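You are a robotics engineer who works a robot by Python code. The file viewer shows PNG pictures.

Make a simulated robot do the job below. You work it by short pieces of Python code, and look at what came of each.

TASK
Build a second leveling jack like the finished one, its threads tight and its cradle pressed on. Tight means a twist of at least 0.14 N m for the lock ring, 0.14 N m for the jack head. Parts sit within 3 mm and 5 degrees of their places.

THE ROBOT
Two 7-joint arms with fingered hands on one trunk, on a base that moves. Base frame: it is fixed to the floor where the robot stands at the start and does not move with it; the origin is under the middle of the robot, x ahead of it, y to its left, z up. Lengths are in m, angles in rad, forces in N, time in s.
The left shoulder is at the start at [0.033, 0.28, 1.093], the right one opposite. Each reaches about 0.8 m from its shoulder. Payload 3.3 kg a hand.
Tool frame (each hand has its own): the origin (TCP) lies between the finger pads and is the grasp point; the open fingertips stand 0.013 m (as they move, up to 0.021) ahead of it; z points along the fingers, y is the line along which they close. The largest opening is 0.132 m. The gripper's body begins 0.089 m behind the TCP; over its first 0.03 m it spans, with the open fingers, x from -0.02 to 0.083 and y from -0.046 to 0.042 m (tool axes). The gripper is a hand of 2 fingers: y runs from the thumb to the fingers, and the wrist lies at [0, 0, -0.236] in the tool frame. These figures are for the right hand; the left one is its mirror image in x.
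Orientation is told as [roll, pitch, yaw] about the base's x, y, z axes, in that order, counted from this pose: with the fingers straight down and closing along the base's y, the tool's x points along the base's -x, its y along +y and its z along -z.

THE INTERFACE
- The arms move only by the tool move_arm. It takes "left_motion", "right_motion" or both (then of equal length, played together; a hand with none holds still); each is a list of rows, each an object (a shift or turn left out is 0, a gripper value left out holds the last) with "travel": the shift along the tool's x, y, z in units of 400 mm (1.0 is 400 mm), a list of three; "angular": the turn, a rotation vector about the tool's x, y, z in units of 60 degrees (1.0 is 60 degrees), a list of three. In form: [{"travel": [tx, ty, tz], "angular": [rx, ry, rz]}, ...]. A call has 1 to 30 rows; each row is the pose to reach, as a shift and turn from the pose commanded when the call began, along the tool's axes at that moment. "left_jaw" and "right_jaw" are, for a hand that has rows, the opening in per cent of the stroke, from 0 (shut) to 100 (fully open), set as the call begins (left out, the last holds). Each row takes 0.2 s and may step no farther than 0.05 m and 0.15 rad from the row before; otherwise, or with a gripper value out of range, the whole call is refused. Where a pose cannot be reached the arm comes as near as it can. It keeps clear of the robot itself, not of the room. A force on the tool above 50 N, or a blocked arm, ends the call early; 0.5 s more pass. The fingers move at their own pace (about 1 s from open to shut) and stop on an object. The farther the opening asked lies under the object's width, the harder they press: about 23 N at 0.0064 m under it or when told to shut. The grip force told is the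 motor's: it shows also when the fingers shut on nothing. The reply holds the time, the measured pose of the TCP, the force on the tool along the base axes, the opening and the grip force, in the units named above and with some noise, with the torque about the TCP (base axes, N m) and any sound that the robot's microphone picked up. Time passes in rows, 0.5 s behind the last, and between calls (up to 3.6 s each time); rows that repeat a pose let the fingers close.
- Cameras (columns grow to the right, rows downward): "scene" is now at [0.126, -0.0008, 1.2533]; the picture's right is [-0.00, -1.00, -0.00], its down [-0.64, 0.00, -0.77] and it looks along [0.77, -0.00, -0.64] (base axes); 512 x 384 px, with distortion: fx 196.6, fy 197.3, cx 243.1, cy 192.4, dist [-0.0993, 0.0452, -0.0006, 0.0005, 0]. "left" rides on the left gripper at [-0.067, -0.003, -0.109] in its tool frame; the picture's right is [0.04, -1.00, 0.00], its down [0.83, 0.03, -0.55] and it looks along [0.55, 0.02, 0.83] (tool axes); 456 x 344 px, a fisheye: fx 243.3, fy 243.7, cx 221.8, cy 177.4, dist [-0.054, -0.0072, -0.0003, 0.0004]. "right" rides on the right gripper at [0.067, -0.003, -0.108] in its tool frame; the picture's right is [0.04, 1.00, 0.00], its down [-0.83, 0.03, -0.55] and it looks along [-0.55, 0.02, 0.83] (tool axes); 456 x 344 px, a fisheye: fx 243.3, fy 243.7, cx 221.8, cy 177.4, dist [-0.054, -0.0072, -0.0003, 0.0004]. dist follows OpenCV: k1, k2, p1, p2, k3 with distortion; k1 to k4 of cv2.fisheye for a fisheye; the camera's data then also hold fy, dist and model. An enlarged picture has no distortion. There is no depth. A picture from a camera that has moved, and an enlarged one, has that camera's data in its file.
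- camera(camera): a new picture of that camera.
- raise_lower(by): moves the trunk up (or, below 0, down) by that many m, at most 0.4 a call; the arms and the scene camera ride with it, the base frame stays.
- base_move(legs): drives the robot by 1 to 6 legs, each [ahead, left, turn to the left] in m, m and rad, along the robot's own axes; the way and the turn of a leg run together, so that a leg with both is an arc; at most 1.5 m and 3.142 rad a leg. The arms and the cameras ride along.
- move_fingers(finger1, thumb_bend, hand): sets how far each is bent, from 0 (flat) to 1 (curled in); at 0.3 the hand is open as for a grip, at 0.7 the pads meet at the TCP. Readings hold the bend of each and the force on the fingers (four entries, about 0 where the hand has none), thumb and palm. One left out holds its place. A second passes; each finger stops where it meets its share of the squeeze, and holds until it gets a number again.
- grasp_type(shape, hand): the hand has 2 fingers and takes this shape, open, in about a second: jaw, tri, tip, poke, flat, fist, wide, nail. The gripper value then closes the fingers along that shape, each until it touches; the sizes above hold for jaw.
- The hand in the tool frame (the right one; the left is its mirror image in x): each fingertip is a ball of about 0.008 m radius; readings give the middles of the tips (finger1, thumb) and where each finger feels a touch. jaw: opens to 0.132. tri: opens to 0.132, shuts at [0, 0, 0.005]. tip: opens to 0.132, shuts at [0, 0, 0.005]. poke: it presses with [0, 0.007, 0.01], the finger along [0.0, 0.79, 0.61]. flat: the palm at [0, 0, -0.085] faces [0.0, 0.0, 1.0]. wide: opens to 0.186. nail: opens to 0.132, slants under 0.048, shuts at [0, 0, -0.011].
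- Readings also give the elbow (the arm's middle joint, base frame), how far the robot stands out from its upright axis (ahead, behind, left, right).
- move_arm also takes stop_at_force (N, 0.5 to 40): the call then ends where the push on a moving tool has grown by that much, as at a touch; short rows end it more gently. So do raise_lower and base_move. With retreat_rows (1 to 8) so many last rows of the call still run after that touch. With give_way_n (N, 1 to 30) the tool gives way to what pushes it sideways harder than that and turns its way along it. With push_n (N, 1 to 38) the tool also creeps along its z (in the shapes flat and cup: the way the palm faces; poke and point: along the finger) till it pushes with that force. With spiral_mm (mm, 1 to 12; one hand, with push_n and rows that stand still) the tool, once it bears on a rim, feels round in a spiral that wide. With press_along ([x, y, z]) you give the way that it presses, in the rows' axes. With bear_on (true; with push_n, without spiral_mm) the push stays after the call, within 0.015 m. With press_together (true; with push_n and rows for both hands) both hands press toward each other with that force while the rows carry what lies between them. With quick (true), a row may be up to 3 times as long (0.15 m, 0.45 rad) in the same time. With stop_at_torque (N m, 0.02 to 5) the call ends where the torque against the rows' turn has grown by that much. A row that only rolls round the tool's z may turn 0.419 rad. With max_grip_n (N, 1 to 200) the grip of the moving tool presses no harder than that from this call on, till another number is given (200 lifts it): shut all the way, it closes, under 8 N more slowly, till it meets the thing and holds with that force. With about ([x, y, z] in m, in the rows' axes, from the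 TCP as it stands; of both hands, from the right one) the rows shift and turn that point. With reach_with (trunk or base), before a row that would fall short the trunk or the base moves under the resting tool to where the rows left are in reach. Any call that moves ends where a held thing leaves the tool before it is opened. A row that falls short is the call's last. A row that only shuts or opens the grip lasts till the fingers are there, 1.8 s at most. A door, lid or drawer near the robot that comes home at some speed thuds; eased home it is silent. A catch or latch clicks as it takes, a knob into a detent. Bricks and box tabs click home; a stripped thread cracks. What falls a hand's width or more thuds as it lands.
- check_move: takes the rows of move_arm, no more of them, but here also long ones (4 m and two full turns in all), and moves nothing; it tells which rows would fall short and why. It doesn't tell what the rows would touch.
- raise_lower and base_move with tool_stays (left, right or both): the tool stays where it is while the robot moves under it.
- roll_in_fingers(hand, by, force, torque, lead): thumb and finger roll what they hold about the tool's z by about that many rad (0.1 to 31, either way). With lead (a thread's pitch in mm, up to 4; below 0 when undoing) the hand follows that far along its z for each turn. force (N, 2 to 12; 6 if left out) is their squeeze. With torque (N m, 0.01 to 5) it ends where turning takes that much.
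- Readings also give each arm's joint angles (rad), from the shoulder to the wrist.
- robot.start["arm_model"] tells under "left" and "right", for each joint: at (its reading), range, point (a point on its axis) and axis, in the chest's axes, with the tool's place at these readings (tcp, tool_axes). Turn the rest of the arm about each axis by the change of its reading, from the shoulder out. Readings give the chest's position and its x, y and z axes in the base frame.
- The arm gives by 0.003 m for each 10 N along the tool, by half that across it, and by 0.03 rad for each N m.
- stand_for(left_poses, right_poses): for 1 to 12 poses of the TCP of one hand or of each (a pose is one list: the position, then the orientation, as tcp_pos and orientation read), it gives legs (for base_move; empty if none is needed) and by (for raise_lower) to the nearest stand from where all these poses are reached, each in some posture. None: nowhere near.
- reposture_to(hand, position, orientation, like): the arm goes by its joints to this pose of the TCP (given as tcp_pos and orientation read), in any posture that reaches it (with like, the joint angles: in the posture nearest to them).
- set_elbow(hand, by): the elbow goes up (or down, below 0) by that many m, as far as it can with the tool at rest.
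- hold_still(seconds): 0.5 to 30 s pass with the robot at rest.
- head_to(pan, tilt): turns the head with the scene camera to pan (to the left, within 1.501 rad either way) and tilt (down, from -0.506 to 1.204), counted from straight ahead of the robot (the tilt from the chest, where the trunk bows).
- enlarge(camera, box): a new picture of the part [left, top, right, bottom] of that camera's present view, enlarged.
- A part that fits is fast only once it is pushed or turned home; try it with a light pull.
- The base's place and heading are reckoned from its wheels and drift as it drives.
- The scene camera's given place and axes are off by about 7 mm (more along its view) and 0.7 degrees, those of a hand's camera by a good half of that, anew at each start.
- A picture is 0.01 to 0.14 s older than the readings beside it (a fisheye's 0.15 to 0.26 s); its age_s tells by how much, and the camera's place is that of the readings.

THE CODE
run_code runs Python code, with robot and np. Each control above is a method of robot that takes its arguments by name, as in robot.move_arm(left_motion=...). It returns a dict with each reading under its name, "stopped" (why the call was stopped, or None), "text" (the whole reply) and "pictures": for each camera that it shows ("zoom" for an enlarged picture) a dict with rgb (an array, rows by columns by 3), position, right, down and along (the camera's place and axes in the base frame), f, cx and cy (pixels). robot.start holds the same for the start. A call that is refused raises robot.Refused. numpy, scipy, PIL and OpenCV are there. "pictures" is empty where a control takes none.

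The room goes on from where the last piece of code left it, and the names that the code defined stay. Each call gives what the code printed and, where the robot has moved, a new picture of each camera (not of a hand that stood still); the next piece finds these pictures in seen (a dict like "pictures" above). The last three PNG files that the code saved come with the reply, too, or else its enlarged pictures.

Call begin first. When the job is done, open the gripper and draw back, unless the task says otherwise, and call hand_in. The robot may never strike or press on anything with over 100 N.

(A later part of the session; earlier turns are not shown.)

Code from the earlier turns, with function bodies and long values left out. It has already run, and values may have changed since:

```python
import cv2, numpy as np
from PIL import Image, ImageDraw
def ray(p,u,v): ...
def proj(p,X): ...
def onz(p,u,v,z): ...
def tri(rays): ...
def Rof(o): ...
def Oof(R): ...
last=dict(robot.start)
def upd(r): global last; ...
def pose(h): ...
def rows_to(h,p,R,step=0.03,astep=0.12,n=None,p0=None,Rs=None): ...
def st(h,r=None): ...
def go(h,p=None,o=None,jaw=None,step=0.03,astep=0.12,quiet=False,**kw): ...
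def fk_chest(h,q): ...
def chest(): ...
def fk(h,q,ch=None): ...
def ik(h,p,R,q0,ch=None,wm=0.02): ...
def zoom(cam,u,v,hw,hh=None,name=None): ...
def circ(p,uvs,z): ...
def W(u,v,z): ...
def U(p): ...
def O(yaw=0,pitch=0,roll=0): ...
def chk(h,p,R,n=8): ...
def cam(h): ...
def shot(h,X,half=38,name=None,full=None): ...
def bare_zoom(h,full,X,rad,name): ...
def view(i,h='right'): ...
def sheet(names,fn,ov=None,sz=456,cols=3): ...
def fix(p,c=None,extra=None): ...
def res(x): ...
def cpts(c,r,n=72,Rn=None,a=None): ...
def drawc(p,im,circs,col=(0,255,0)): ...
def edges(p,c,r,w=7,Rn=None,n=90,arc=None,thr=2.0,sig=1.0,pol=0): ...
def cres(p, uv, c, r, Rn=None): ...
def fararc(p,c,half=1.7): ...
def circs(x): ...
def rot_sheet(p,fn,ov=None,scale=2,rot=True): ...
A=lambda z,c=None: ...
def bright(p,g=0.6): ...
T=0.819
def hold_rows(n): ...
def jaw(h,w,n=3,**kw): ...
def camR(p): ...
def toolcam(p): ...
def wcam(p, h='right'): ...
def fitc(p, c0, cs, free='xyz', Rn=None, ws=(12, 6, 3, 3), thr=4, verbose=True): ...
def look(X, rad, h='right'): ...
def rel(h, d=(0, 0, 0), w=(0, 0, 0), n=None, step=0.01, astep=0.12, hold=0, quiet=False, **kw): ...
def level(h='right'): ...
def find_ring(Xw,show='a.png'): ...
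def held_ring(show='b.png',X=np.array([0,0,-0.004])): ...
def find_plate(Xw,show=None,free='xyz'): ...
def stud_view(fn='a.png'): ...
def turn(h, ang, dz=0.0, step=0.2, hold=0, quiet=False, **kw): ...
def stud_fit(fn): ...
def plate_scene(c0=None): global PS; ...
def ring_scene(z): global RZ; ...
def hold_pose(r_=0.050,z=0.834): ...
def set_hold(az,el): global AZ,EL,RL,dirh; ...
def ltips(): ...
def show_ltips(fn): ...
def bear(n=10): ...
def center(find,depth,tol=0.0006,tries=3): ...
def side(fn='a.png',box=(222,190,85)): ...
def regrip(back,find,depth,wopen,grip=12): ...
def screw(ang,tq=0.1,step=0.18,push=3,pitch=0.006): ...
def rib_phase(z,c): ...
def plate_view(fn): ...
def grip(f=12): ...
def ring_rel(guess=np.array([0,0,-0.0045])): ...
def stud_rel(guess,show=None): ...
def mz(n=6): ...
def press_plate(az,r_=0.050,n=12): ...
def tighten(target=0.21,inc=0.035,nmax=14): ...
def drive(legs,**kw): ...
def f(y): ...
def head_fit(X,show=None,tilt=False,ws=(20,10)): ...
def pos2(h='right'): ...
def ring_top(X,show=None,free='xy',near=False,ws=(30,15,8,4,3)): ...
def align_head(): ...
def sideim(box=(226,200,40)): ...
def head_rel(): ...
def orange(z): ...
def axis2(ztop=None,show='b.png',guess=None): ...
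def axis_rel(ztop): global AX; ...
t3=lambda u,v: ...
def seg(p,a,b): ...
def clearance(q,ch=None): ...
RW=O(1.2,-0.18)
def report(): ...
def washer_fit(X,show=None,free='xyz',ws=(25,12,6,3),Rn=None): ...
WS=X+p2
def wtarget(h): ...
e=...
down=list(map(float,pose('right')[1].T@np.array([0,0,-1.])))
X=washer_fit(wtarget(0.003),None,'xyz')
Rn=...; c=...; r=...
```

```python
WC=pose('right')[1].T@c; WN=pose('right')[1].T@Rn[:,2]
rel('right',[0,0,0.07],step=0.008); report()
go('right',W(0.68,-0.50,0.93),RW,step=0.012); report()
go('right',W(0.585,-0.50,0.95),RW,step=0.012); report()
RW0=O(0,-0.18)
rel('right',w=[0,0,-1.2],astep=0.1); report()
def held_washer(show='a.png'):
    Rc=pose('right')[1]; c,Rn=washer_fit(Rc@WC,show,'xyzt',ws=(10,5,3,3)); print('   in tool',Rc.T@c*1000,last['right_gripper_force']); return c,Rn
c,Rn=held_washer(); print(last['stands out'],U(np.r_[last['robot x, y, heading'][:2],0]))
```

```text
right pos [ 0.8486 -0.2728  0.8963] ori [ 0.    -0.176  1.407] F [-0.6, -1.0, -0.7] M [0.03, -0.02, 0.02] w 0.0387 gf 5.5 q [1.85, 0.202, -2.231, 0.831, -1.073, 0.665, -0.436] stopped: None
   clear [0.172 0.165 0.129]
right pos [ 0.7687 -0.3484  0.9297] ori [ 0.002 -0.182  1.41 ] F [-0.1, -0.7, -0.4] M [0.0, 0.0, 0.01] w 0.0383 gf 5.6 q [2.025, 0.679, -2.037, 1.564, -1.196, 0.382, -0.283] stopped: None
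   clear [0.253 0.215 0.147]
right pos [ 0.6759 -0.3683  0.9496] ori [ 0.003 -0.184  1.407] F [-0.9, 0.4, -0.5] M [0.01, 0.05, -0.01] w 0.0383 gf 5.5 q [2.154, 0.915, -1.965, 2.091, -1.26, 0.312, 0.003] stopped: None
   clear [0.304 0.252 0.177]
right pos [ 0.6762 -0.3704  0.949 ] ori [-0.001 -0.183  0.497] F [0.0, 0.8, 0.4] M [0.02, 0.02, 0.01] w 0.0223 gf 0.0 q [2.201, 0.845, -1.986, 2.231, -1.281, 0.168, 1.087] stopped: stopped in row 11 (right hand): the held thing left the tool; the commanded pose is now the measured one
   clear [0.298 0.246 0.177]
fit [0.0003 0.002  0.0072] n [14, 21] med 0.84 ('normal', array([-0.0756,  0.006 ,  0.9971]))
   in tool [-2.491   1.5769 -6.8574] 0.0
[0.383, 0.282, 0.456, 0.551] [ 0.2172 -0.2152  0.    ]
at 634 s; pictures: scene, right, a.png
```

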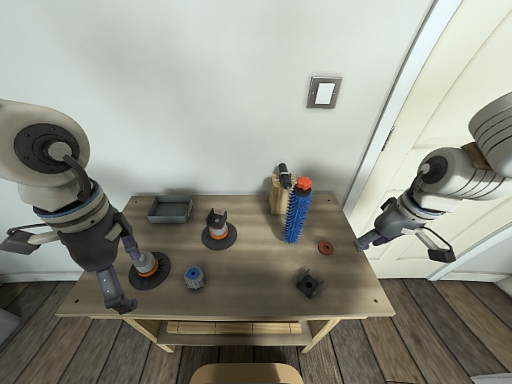

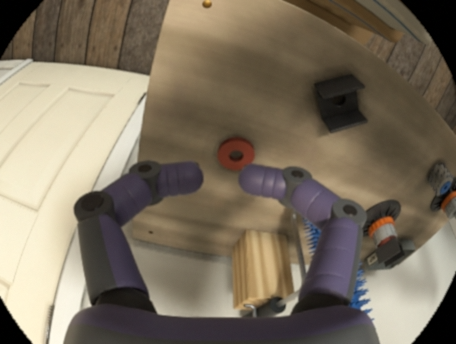

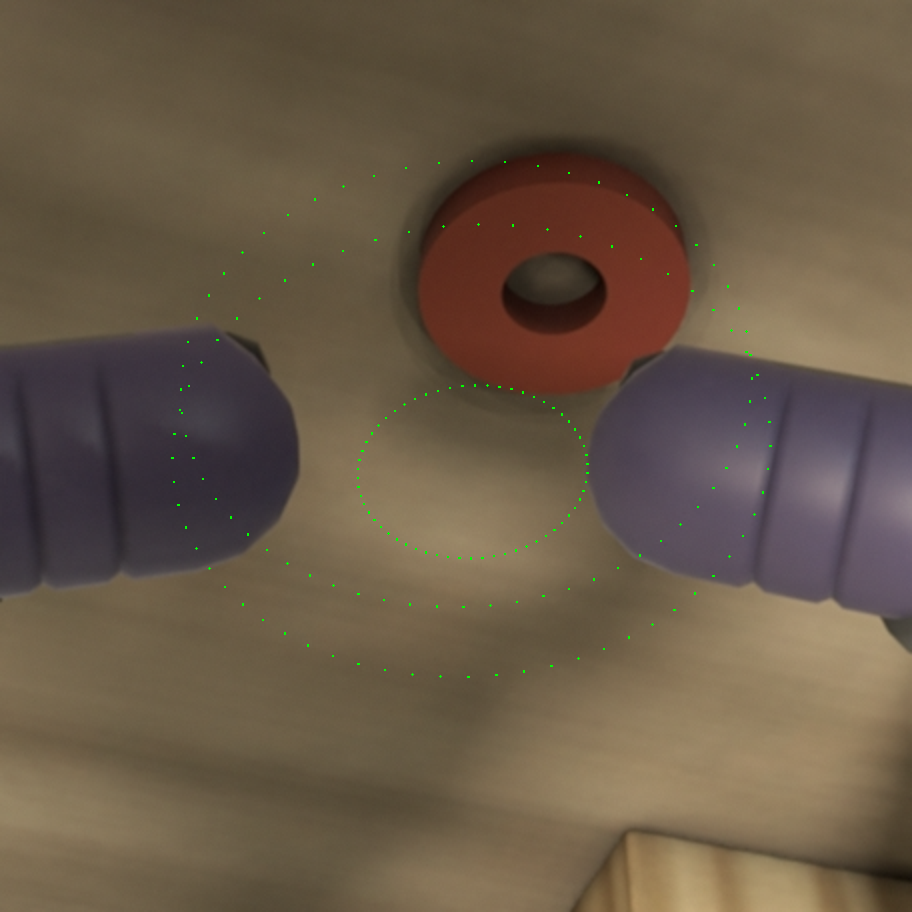

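```python
print([l for l in last['text'].split('\n') if 'sound' in l.lower() or 'thud' in l.lower()])
p=wcam(cam('right')); p2=pos2(); X=onz(p,236.5,155,0.8265-p2[2]); X=washer_fit(X,None,'xy'); WS=X+p2; print('washer',WS,U(WS))
RV=O(np.pi/4)
jaw('right',0.052,3)
go('right',W(0.56,-0.52,0.93),RV,step=0.02); report()
p2=pos2(); X=washer_fit(WS-p2,None,'xyz'); print('washer',X+p2,U(X+p2))
CO=W(0.483,-0.574,T); zc=look(CO-p2,0.05); Image.fromarray(zc['rgb']).resize((912,912),Image.BICUBIC).save('a.png')
for pp in [np.r_[WS[:2],0.82],W(0.495,-0.562,0.82)]:
    q,e,a,el=ik('right',pp,RV,last['right_joint angles']); print(q.round(2),e,np.round(clearance(q)[:3],3)); chk('right',pp,RV)
```

```text
[]
washer [ 0.7451 -0.31    0.8265] [ 0.6646 -0.4579  0.8265]
right w 0.0513 gf 0.0 tips [[-0.0001, 0.0343, -0.0078], [-0.0002, -0.0345, -0.0076]] ff [0.0, 0.0, 0.1, 0.0, 0.1, 0.1] F [0.5, -0.2, -0.5] None
right pos [ 0.6556 -0.3916  0.9308] ori [-0.003  0.003  0.993] F [0.0, -0.8, 0.1] M [-0.01, 0.02, 0.02] w 0.0513 gf 0.1 q [2.201, 0.789, -2.101, 2.15, -1.278, 0.29, 0.525] stopped: None
   clear [0.278 0.232 0.205]
washer [ 0.7439 -0.3096  0.8258] [ 0.6634 -0.4572  0.8258]
[ 1.77  0.4  -2.1   1.45 -1.13  0.21  0.28] 2.8784413765238416e-06 [0.12  0.105 0.106]
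every row is in reach
[ 1.84  1.04 -2.12  2.28 -1.23 -0.13  0.42] 2.212724790821871e-05 [0.282 0.277 0.277]
every row is in reach
at 637 s; pictures: scene, right, a.png
```

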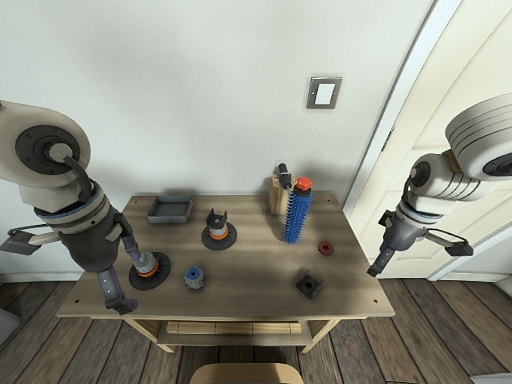

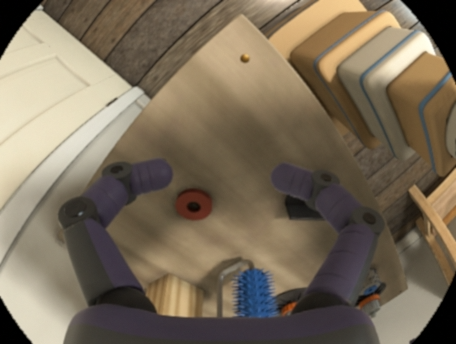

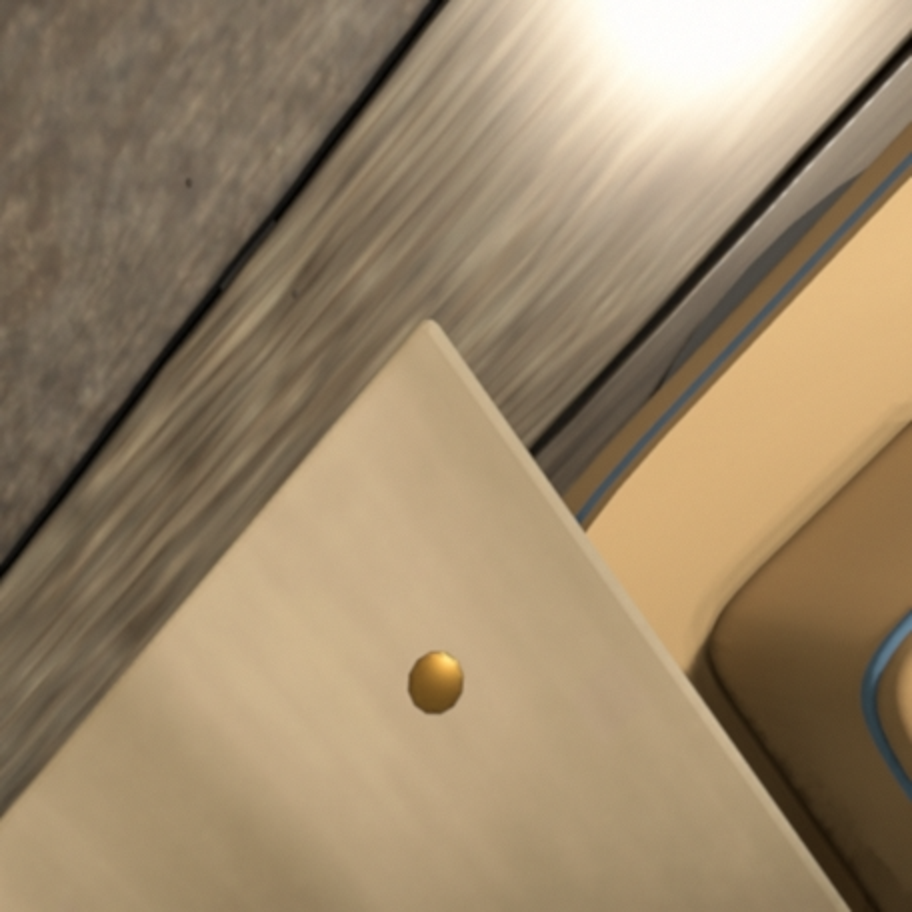

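```python
t2=lambda u,v:((u+0.5)/2-0.5,(v+0.5)/2-0.5)
CO=onz(zc,*t2(429,316),T-p2[2])+p2; e1=onz(zc,*t2(0,818),T-p2[2])+p2-CO; e2=onz(zc,*t2(850,905),T-p2[2])+p2-CO
e1/=np.linalg.norm(e1);e2/=np.linalg.norm(e2); BIS=(e1+e2)/np.linalg.norm(e1+e2); print('corner',U(CO),U(e1),U(e2),U(BIS))
WS=X+p2
RV1=O(np.pi/4,-0.13)
go('right',np.r_[WS[:2],0.88]+W(-0.01,-0.02,0),RV1,step=0.015,stop_at_force=4); report()
X=washer_fit(WS-pos2(),None,'xyz')
rel('right',X-wtarget(0.020),step=0.008,hold=1,stop_at_force=3); report()
for k in range(3):
    X=washer_fit(wtarget(0.020) if k==0 else X,'a.png','xyz'); e=X-wtarget(0.020); print(e,X+pos2())
    if np.linalg.norm(e[:2])<0.0006 or np.linalg.norm(e)>0.006: break
    rel('right',[e[0],e[1],0],n=2,hold=1,quiet=True)
if np.linalg.norm(e)<0.006:
    r=rel('right',[e[0]*0.5,e[1]*0.5,-0.022],n=16,stop_at_force=2.5); report()
    X=washer_fit(wtarget(0.005),'b.png','xyz'); print(X-wtarget(0))
```

```text
corner [ 0.4814 -0.5768  0.819 ] [1.     0.0086 0.    ] [-0.021   0.9998  0.    ] [0.6965 0.7175 0.    ]
right pos [ 0.7374 -0.3317  0.8803] ori [ 0.003 -0.13   0.991] F [0.1, 0.0, 0.2] M [0.03, -0.03, 0.01] w 0.0513 gf 0.0 q [1.984, 0.634, -2.122, 1.773, -1.07, 0.19, 0.358] stopped: None
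   clear [0.204 0.164 0.127]
right pos [ 0.7471 -0.3075  0.8361] ori [ 0.003 -0.132  0.993] F [-0.1, 0.2, 0.1] M [0.02, 0.01, 0.0] w 0.0513 gf 0.0 q [1.855, 0.545, -2.128, 1.663, -1.002, 0.131, 0.347] stopped: None
   clear [0.16  0.132 0.107]
[-0.0009 -0.0007 -0.001 ] [ 0.745  -0.3095  0.8262]
[-0.001  -0.0008  0.    ] [ 0.7439 -0.3103  0.8261]
[ 0.0007  0.0001 -0.0002] [ 0.7447 -0.3107  0.826 ]
right pos [ 0.7459 -0.3098  0.8202] ori [ 0.002 -0.132  0.992] F [0.6, -0.4, 0.2] M [-0.01, -0.01, 0.03] w 0.0509 gf 0.0 q [1.798, 0.545, -2.124, 1.641, -0.983, 0.093, 0.326] stopped: stopped in row 13 (right hand): the force on the tool changed by as much as was asked; the commanded pose now lies on the row's line, as far along as the tool got
   clear [0.156 0.133 0.109]
[-0.0001  0.0004 -0.005 ]
at 650 s; pictures: scene, right, a.png, b.png
```

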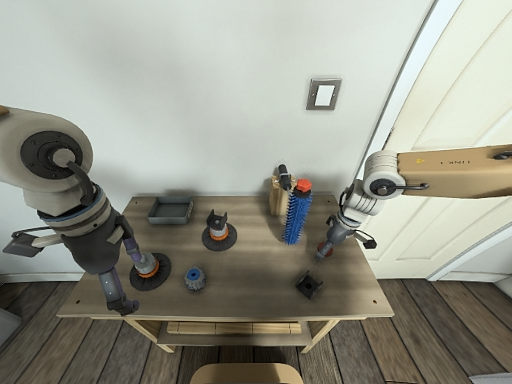

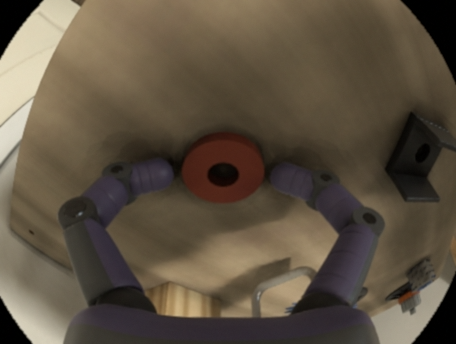

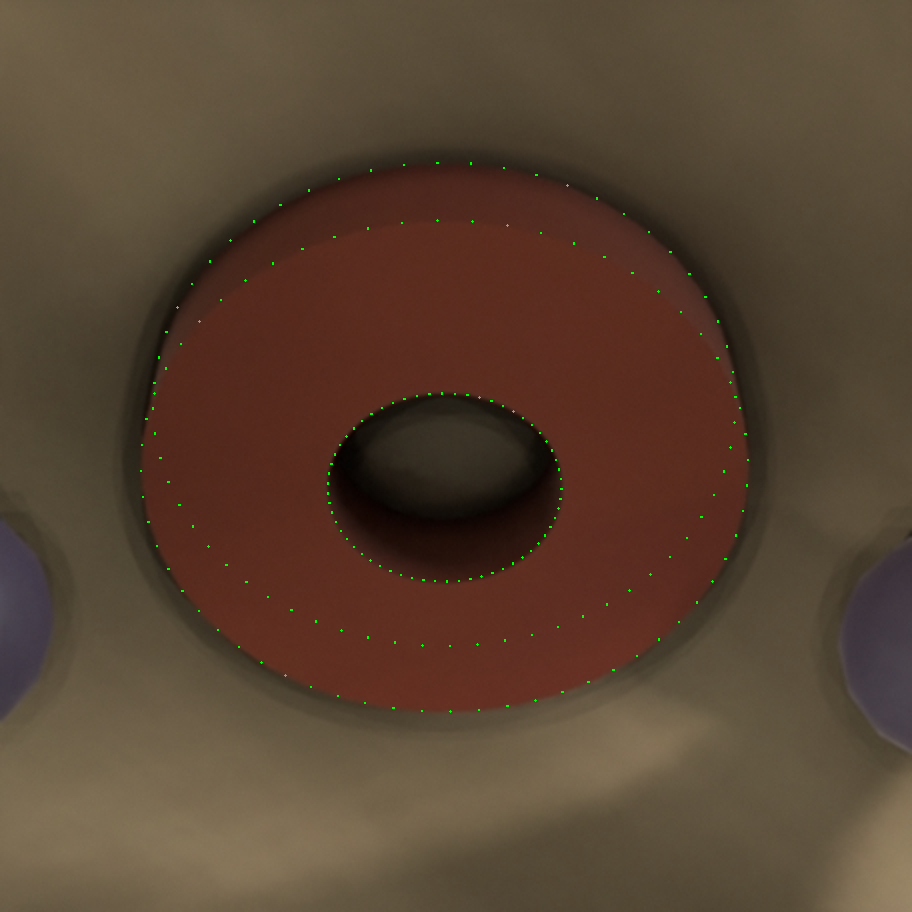

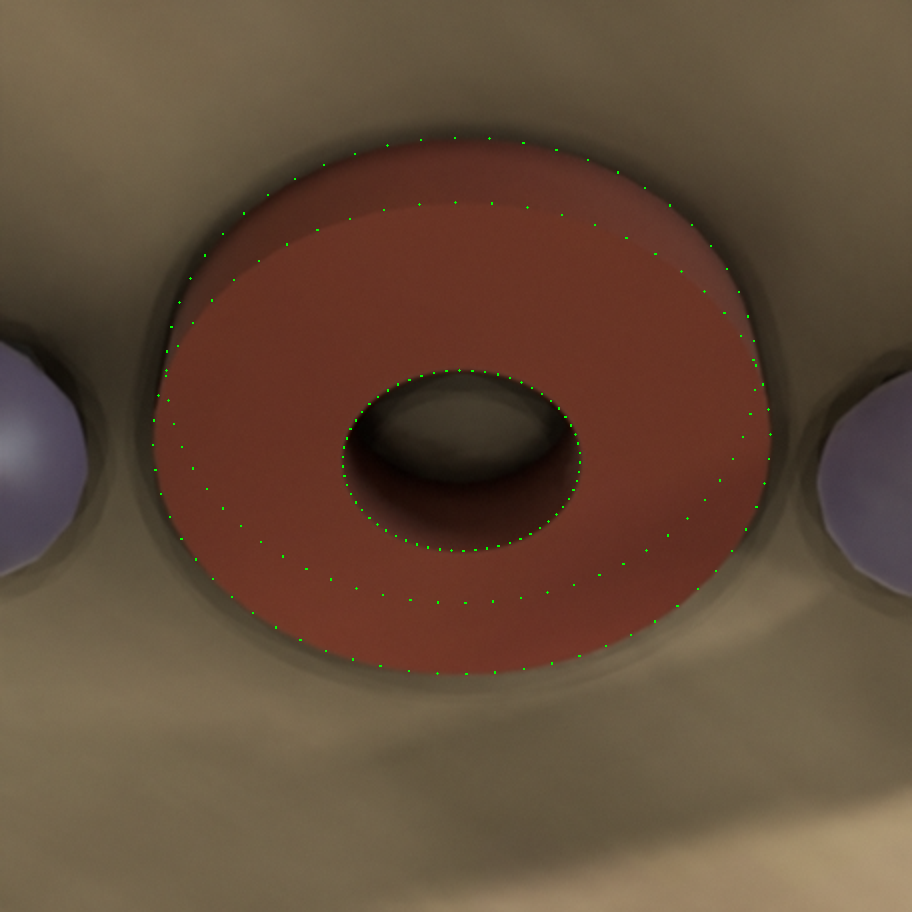

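```python
jaw('right',0.045,4,max_grip_n=5)
down=list(map(float,pose('right')[1].T@np.array([0,0,-1.])))
r=upd(robot.move_arm(right_motion=hold_rows(8),push_n=3,press_along=down)); st('right')
r=upd(robot.move_arm(right_motion=hold_rows(8),push_n=3,press_along=down,right_jaw=0,max_grip_n=5)); st('right'); print(r['right_finger forces'],r['right_fingertips'],r.get('right_touch'))
X=washer_fit(wtarget(0.002),None,'xyz'); print(X-wtarget(0))
r=rel('right',[0,0,0.0045],n=4,hold=2); print(r['right_finger forces'])
c,Rn=washer_fit(X,None,'xyzt'); WC=pose('right')[1].T@c; print(WC,(c+pos2()))
d=CO+BIS*0.085-(c+pos2()); r=rel('right',[d[0],d[1],0],step=0.006,hold=1); report()
c,Rn=held_washer('a.png'); print(c+pos2())
```

```text
right w 0.0428 gf 0.0 tips [[0.0005, 0.0304, -0.012], [0.0003, -0.0308, -0.0115]] ff [0.1, 0.0, 0.0, 0.0, 0.0, 0.0] F [-0.1, 1.0, -0.2] None
right pos [ 0.7463 -0.3088  0.8183] ori [ 0.003 -0.132  0.992] F [-1.2, 0.1, 4.1] M [-0.03, -0.03, -0.03] w 0.0435 gf 0.0 q [1.787, 0.541, -2.124, 1.632, -0.976, 0.091, 0.321] stopped: None
right pos [ 0.7465 -0.3086  0.8179] ori [ 0.003 -0.132  0.992] F [-0.8, 0.0, 2.7] M [0.03, 0.01, -0.01] w 0.0391 gf 4.7 q [1.785, 0.541, -2.124, 1.632, -0.976, 0.089, 0.323] stopped: None
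[5.7, 0.1, 0.0, 0.1, 4.9, 0.1] [[-0.0007, 0.0273, -0.0114], [-0.0003, -0.0265, -0.012]] [[0.0011, 0.0228, -0.0095], [0.001, -0.021, -0.0098]]
[-0.0003 -0.0001 -0.0009]
right pos [ 0.7475 -0.3081  0.8204] ori [ 0.003 -0.132  0.992] F [0.1, -0.5, 0.2] M [0.01, 0.02, -0.02] w 0.0384 gf 5.6 q [1.794, 0.543, -2.121, 1.635, -0.983, 0.093, 0.325] stopped: None
[3.8, 0.0, 0.0, 0.1, 3.7, 0.0]
fit [-0.0009 -0.0014  0.0092] n [58, 70] med 0.14 ('normal', array([ 0.0201, -0.0127,  0.9997]))
[ 0.0004  0.0001 -0.0093] [ 0.7459 -0.3101  0.8301]
right pos [ 0.6362 -0.3912  0.8198] ori [ 0.003 -0.136  0.991] F [-0.4, 0.1, 0.3] M [0.02, -0.01, -0.01] w 0.0384 gf 4.3 q [1.89, 0.925, -2.196, 2.234, -1.031, -0.159, 0.449] stopped: None
   clear [0.259 0.245 0.216]
fit [-0.0009 -0.0013  0.009 ] n [58, 68] med 0.17 ('normal', array([ 0.021 , -0.0203,  0.9996]))
   in tool [ 0.3786  0.0453 -9.0895] 4.3
[ 0.6351 -0.3922  0.8303]
at 662 s; pictures: scene, right, a.png
```

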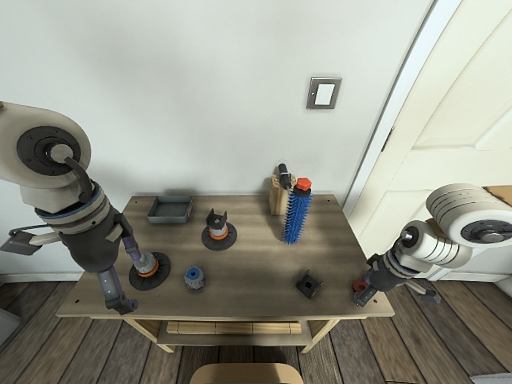

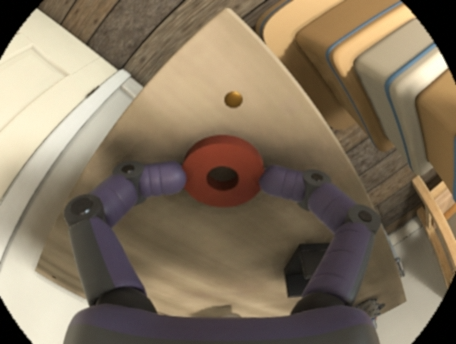

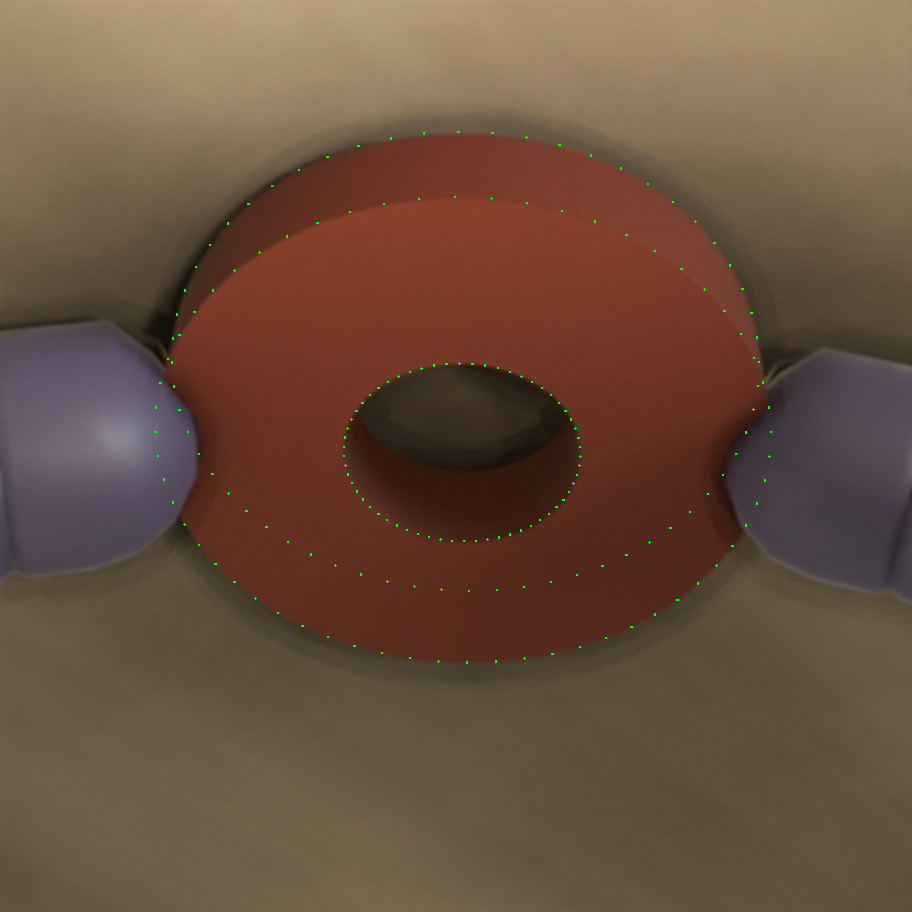

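```python
def corner_view(fn,c=None):
    p2=pos2(); z=look(CO+BIS*0.02-p2,0.045); im=Image.fromarray(z['rgb']).resize((912,912),Image.BICUBIC); d=ImageDraw.Draw(im)
    for e in (e1,e2):
        for u,v in (proj(z,CO-p2+np.linspace(0,0.07,15)[:,None]*e)+0.5)*2: d.ellipse((u-1.5,v-1.5,u+1.5,v+1.5),fill=(0,255,0))
    im.save(fn); return z,p2
z,p2=corner_view('a.png')
```

```text
at 662 s; pictures: a.png
```

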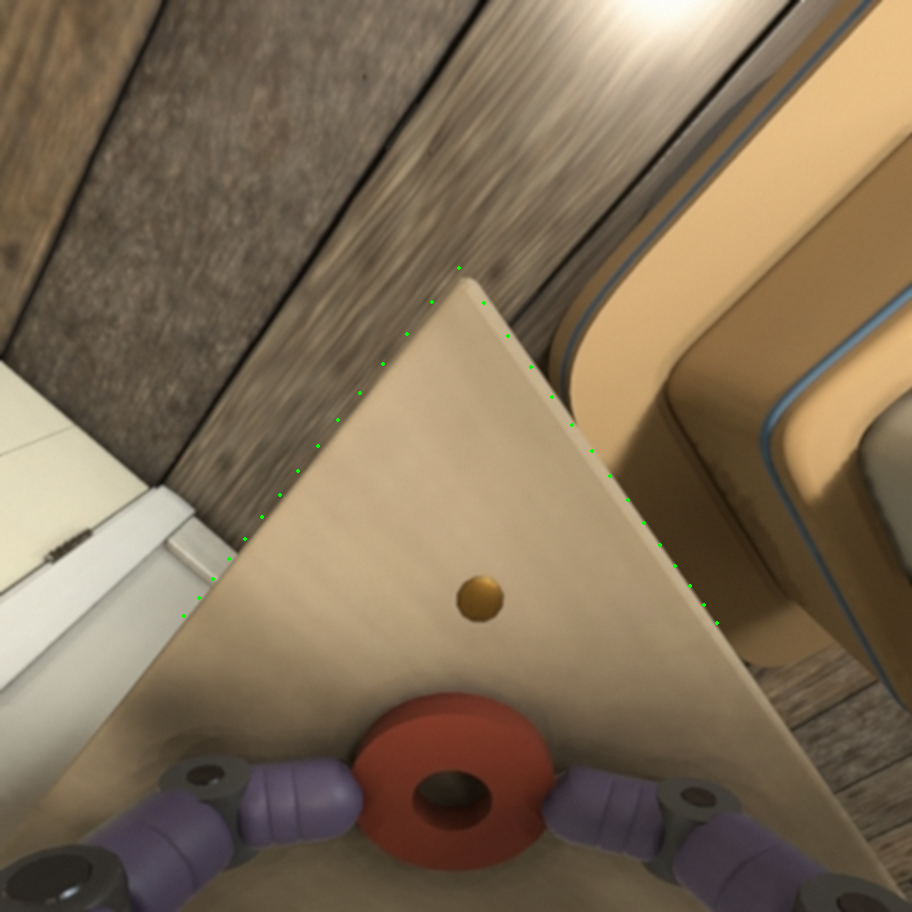

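```python
CO=onz(z,*t2(469,272),T-0.001-p2[2])+p2; CO[2]=T
c,Rn=held_washer(None); d=CO+BIS*0.017-(c+pos2())
rel('right',[0,0,0.001],n=1,quiet=True)
r=rel('right',[d[0],d[1],0],step=0.004,hold=2,stop_at_force=3)
c,Rn=held_washer('b.png'); z,p2=corner_view('a.png'); dd=c+p2-CO; print('from edges',dd@e1,dd@e2,'top z',(c+p2)[2])
```

```text
fit [-0.0009 -0.0014  0.009 ] n [59, 67] med 0.14 ('normal', array([ 0.0212, -0.0198,  0.9996]))
   in tool [ 0.411   0.0401 -9.1402] 4.3
right pos [ 0.5985 -0.4486  0.8209] ori [ 0.004 -0.134  0.992] F [1.0, 0.0, -0.2] M [-0.03, 0.02, 0.0] w 0.0384 gf 5.4 q [1.801, 1.223, -2.112, 2.354, -1.136, -0.236, 0.284] stopped: None
fit [-0.0009 -0.0015  0.0091] n [61, 70] med 0.21 ('normal', array([ 0.0272, -0.0183,  0.9995]))
   in tool [ 0.4989  0.009  -9.2519] 5.4
from edges 0.010962893671931758 0.010942712494446321 top z 0.8311705739135045
at 666 s; pictures: scene, right, b.png, a.png
```

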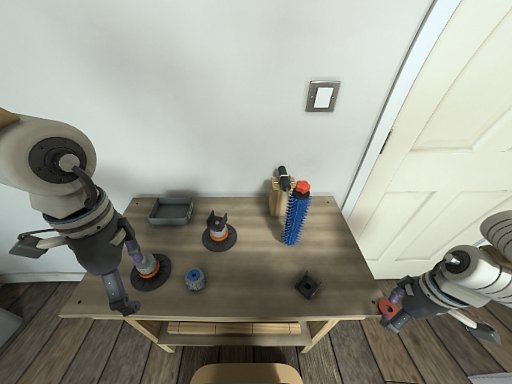

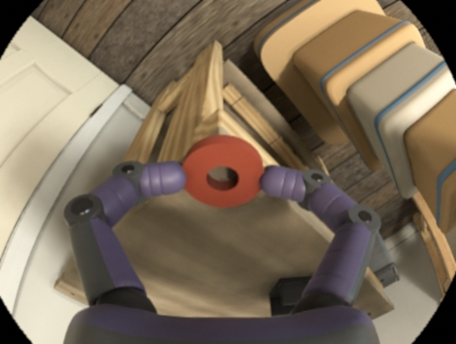

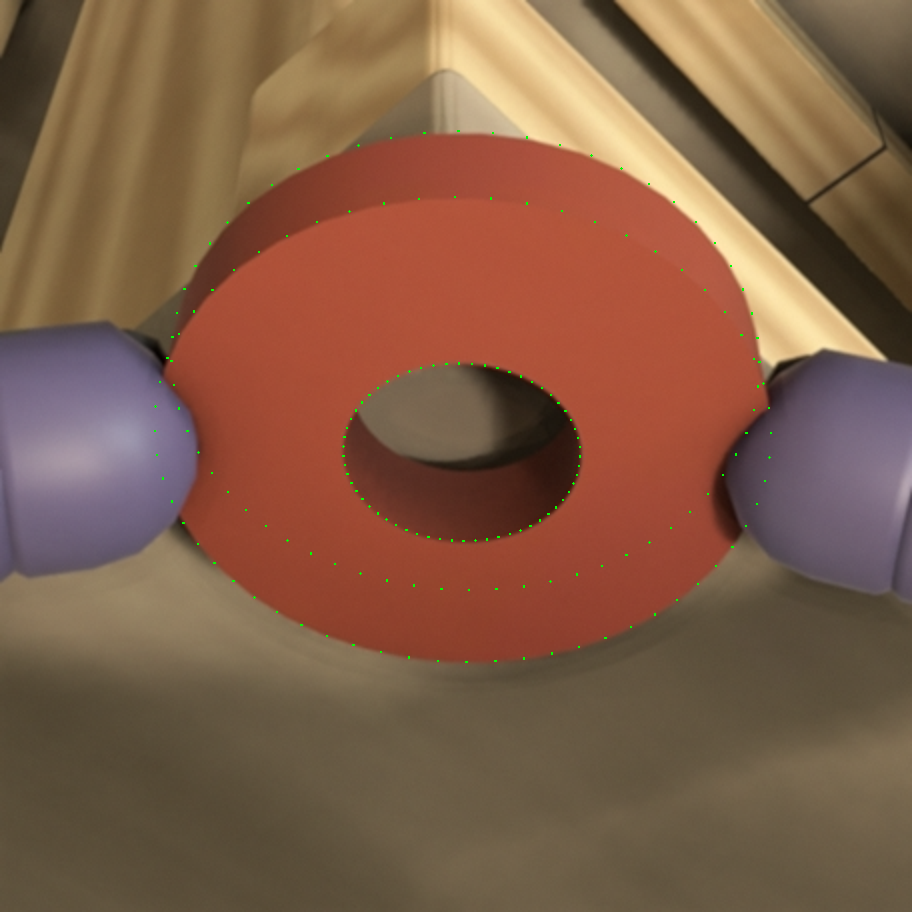

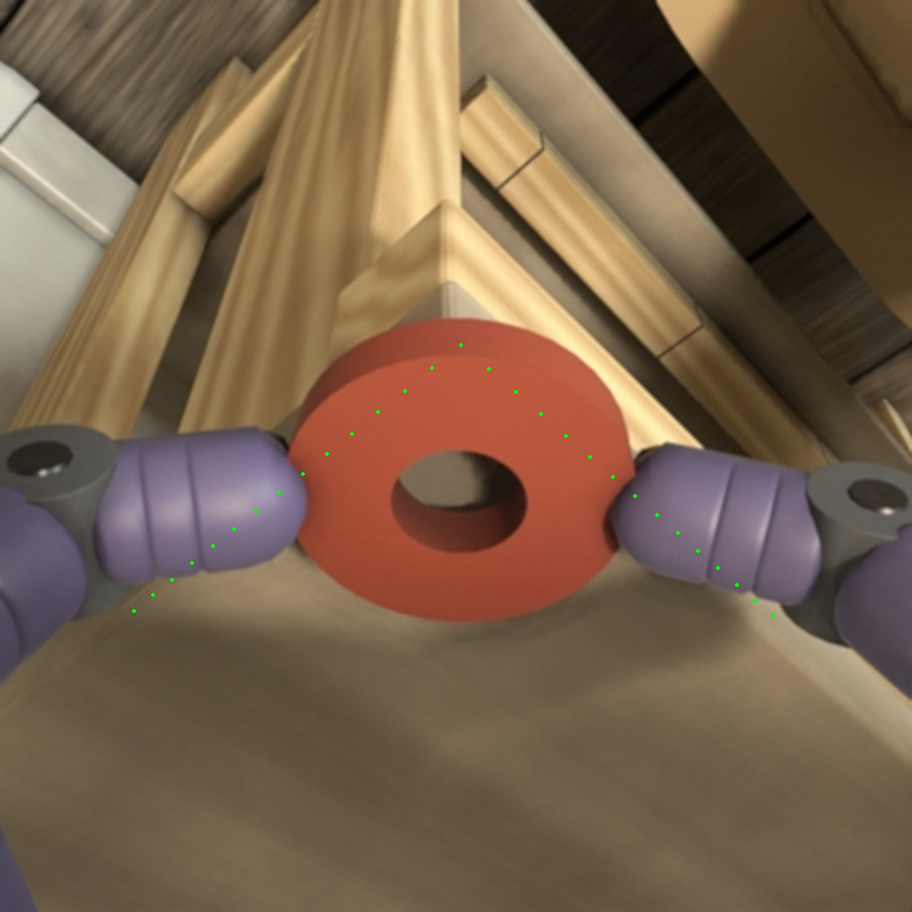

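```python
r=rel('right',[0,0,-0.008],n=10,stop_at_force=1.8)
c,Rn=held_washer(None); print('top z',(c+pos2())[2])
jaw('right',0.047,4)
c,Rn=held_washer(None); print('top',c+pos2())
rel('right',[0,0,0.035],step=0.004,hold=1)
X=washer_fit(c-[0,0,0.035],'a.png','xyz'); WS=X+pos2(); print(WS,(WS-CO)@e1,(WS-CO)@e2)
```

```text
right pos [ 0.5993 -0.4483  0.8176] ori [ 0.004 -0.132  0.991] F [-0.1, 0.0, 1.4] M [0.04, -0.03, -0.02] w 0.0383 gf 5.3 q [1.784, 1.218, -2.115, 2.342, -1.122, -0.246, 0.274] stopped: stopped in row 8 (right hand): the force on the tool changed by as much as was asked; the commanded pose now lies on the row's line, as far along as the tool got
fit [-0.0015 -0.001   0.0095] n [59, 70] med 0.22 ('normal', array([-0.0181, -0.0066,  0.9998]))
   in tool [ 0.3978  0.8009 -9.6109] 5.3
top z 0.8273154958690161
right w 0.0489 gf 0.1 tips [[-0.0001, 0.0318, -0.0096], [-0.0002, -0.0314, -0.0108]] ff [0.0, 0.0, 0.0, 0.0, 0.0, 0.0] F [0.3, 0.0, -0.2] None
fit [-0.0013 -0.0009  0.0095] n [69, 70] med 0.2 ('normal', array([ 0.0028, -0.0026,  1.    ]))
   in tool [ 0.2251  0.6045 -9.5689] 0.1
top [ 0.5973 -0.4493  0.8271]
right pos [ 0.5983 -0.4487  0.8514] ori [ 0.004 -0.133  0.991] F [-0.2, -0.5, -1.4] M [0.04, 0.0, 0.03] w 0.0489 gf 0.1 q [1.892, 1.243, -2.054, 2.414, -1.236, -0.138, 0.354] stopped: None
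[ 0.5971 -0.4504  0.8268] 0.010110030380411854 0.010815494867198818
at 672 s; pictures: scene, right, a.png
```

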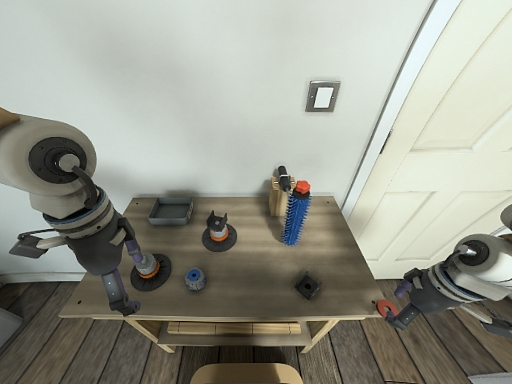

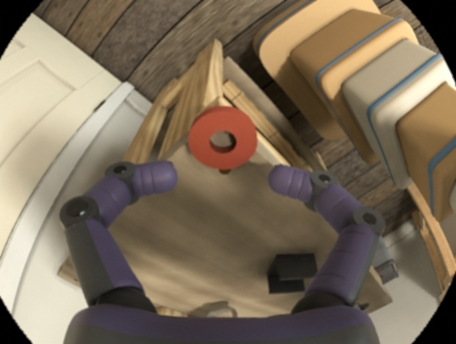

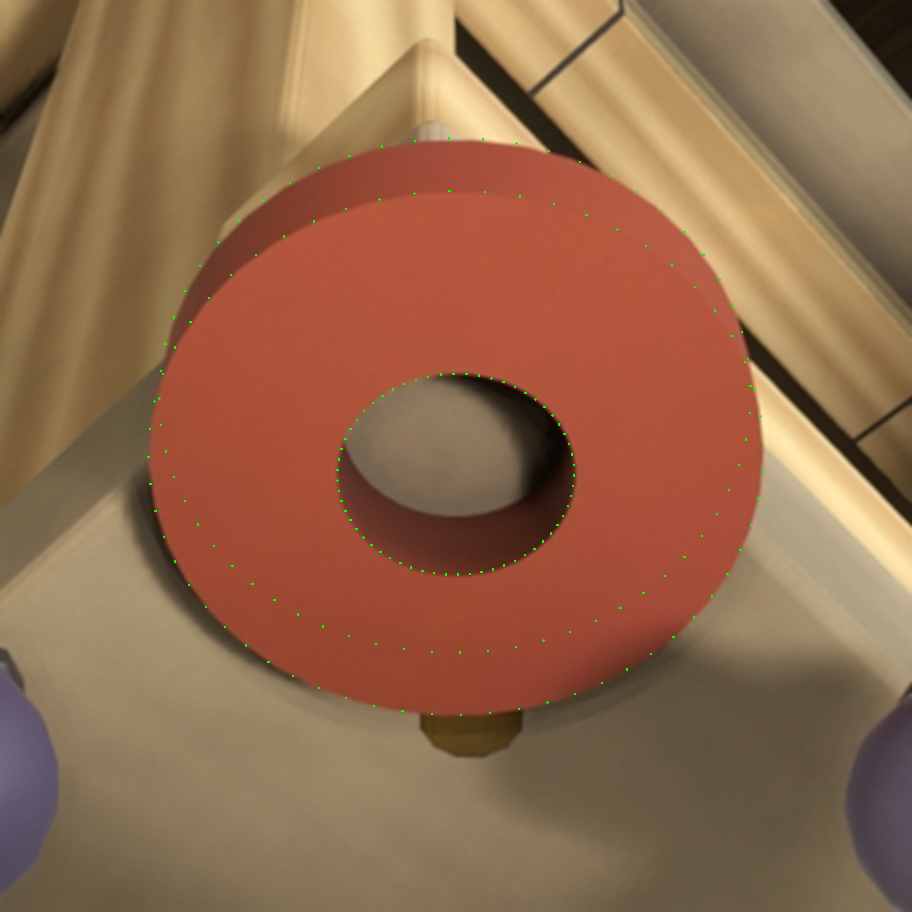

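```python
rel('right',[0,0,0.03],step=0.01)
upd(robot.grasp_type(shape='jaw',hand='right')); jaw('right',0.056,5)
go('right',np.r_[WS[:2],0.862],RV,step=0.008)
X=washer_fit(WS-pos2(),None,'xyz'); print(X)
rel('right',X-[0,0,-0.022],level(),step=0.006,hold=1,stop_at_force=3)
Xg=np.array([0,0,-0.022])
X=center(lambda:washer_fit(Xg,'a.png','xyz'),0.022)
if X is not None:
    r=rel('right',[0,0,X[2]+0.002],n=14,stop_at_force=2.0)
    X=washer_fit(np.array([0,0,-0.002]),'b.png','xyz'); print(X,last['right_finger forces'],last['right_fingertips'])
```

```text
right pos [ 0.5981 -0.4499  0.8804] ori [ 0.004 -0.133  0.991] F [-0.1, 0.4, 1.1] M [0.02, 0.01, 0.01] w 0.0489 gf 0.1 q [1.984, 1.264, -1.995, 2.459, -1.323, -0.024, 0.405] stopped: None
right w 0.0555 gf 0.1 tips [[0.0007, 0.0353, 0.0051], [0.0002, -0.0362, 0.0049]] ff [0.0, 0.0, 0.0, 0.1, 0.0, 0.1] F [-0.5, 0.7, 0.9] None
right pos [ 0.5976 -0.4489  0.8632] ori [-0.005  0.001  0.993] F [0.2, 0.5, -0.3] M [0.01, -0.05, 0.0] w 0.0557 gf 0.0 q [1.911, 1.08, -2.023, 2.382, -1.347, -0.031, 0.496] stopped: None
[ 0.0008 -0.0003 -0.0359]
right pos [ 0.6007 -0.4494  0.849 ] ori [-0.003  0.001  0.993] F [1.3, -0.2, 0.1] M [0.04, -0.02, -0.02] w 0.0557 gf 0.0 q [1.864, 1.073, -2.037, 2.353, -1.321, -0.077, 0.471] stopped: None
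  centred [ -0.1   0.2 -21.4] level [ 0.003 -0.002  0.   ] tcp z 0.8487
right pos [ 0.5988 -0.4488  0.8306] ori [0.    0.005 0.994] F [0.9, -0.2, -0.1] M [0.0, 0.04, 0.0] w 0.0557 gf 0.0 q [1.833, 1.056, -2.096, 2.321, -1.257, -0.136, 0.445] stopped: None
[-0.     -0.0002 -0.0036] [0.1, 0.0, 0.0, 0.1, 0.0, 0.0] [[0.0007, 0.0353, 0.0051], [0.0002, -0.0362, 0.0049]]
at 684 s; pictures: scene, right, a.png, b.png
```

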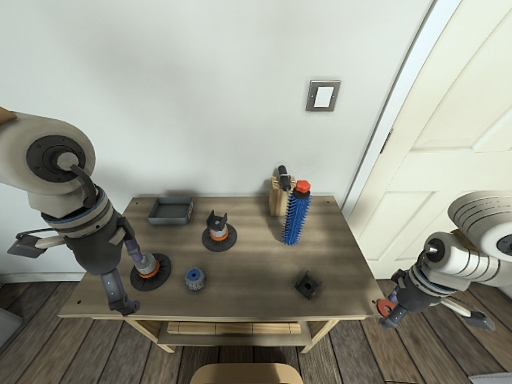

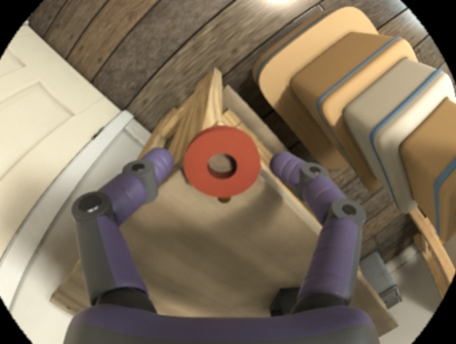

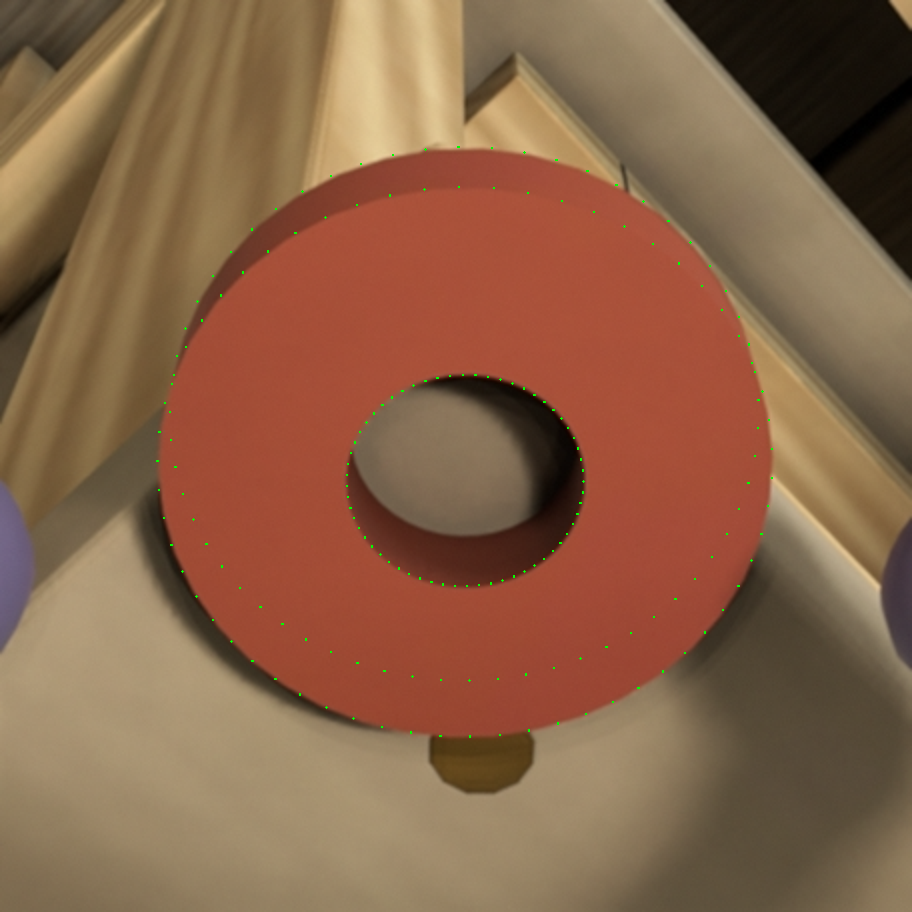

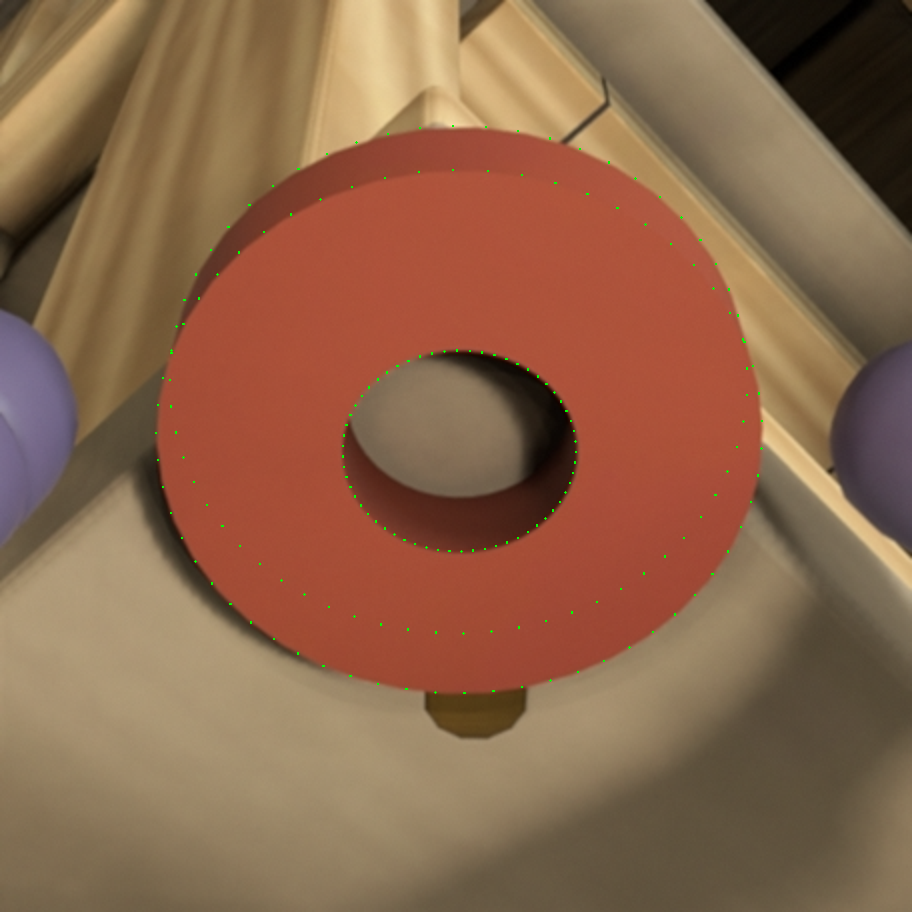

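```python
rel('right',[0,0,-0.002],n=3,hold=1,stop_at_force=2)
X=washer_fit(np.array([0,0,-0.002]),None,'xyz'); print(X)
if np.linalg.norm(X[:2])>0.0009: rel('right',[X[0],X[1],0],n=2,hold=1); X=washer_fit(np.array([0,0,-0.002]),None,'xyz'); print(X)
jaw('right',0.047,4,max_grip_n=4)
r=jaw('right',0.0,6,max_grip_n=4)
r=jaw('right',0.0,4,max_grip_n=14); print(r.get('right_touch'))
X=washer_fit(X,None,'xyz'); print(X)
rel('right',[0,0,0.012],n=6,hold=1)
rel('right',BIS*0.07,step=0.007,hold=1)
WC=pose('right')[1].T@X
c,Rn=held_washer('a.png'); WC=pose('right')[1].T@c; print(last['right_finger forces'],last['right_touch'])
```

```text
right pos [ 0.5979 -0.4497  0.8266] ori [0.    0.003 0.994] F [-0.5, -0.4, 0.0] M [0.03, -0.02, 0.02] w 0.0557 gf 0.1 q [1.826, 1.059, -2.098, 2.32, -1.253, -0.141, 0.438] stopped: None
[ 0.0001 -0.0001 -0.0011]
right w 0.0453 gf 0.1 tips [[0.0004, 0.0308, 0.0058], [-0.0004, -0.0313, 0.005]] ff [0.0, 0.0, 0.0, 0.1, 0.0, 0.0] F [-0.3, 0.5, 0.1] None
right w 0.0378 gf 3.8 tips [[-0.0003, 0.0277, 0.0052], [-0.0003, -0.0271, 0.0051]] ff [4.4, 0.0, 0.0, 0.0, 4.4, 0.0] F [0.2, -0.3, -0.7] None
right w 0.0366 gf 14.0 tips [[-0.0003, 0.0277, 0.0052], [0.0, -0.0259, 0.0052]] ff [12.8, 0.0, 0.0, 0.0, 13.0, 0.0] F [-0.2, -0.1, -0.1] None
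[[-0.0002, 0.0216, 0.0046], [0.0, -0.0195, 0.0052]]
[-0.0002  0.0006 -0.0002]
right pos [ 0.5975 -0.4495  0.839 ] ori [0.    0.003 0.994] F [-1.0, -0.1, 0.6] M [0.01, 0.01, 0.02] w 0.0366 gf 14.2 q [1.862, 1.066, -2.08, 2.344, -1.285, -0.103, 0.459] stopped: None
right pos [ 0.6342 -0.3901  0.8395] ori [0.    0.005 0.994] F [0.6, 0.2, 0.2] M [0.0, -0.01, 0.01] w 0.0366 gf 13.9 q [1.81, 0.817, -2.012, 2.157, -1.253, -0.04, 0.532] stopped: None
fit [-0.0003  0.0006 -0.0001] n [68, 69] med 0.17 ('normal', array([-0.004 ,  0.0064,  1.    ]))
   in tool [-0.3364  0.5746  0.1471] 13.9
[12.7, 0.0, 0.0, 0.0, 12.8, 0.0] [[0.0001, 0.0219, 0.005], [-0.0004, -0.0198, 0.0051]]
at 693 s; pictures: scene, right, a.png
```

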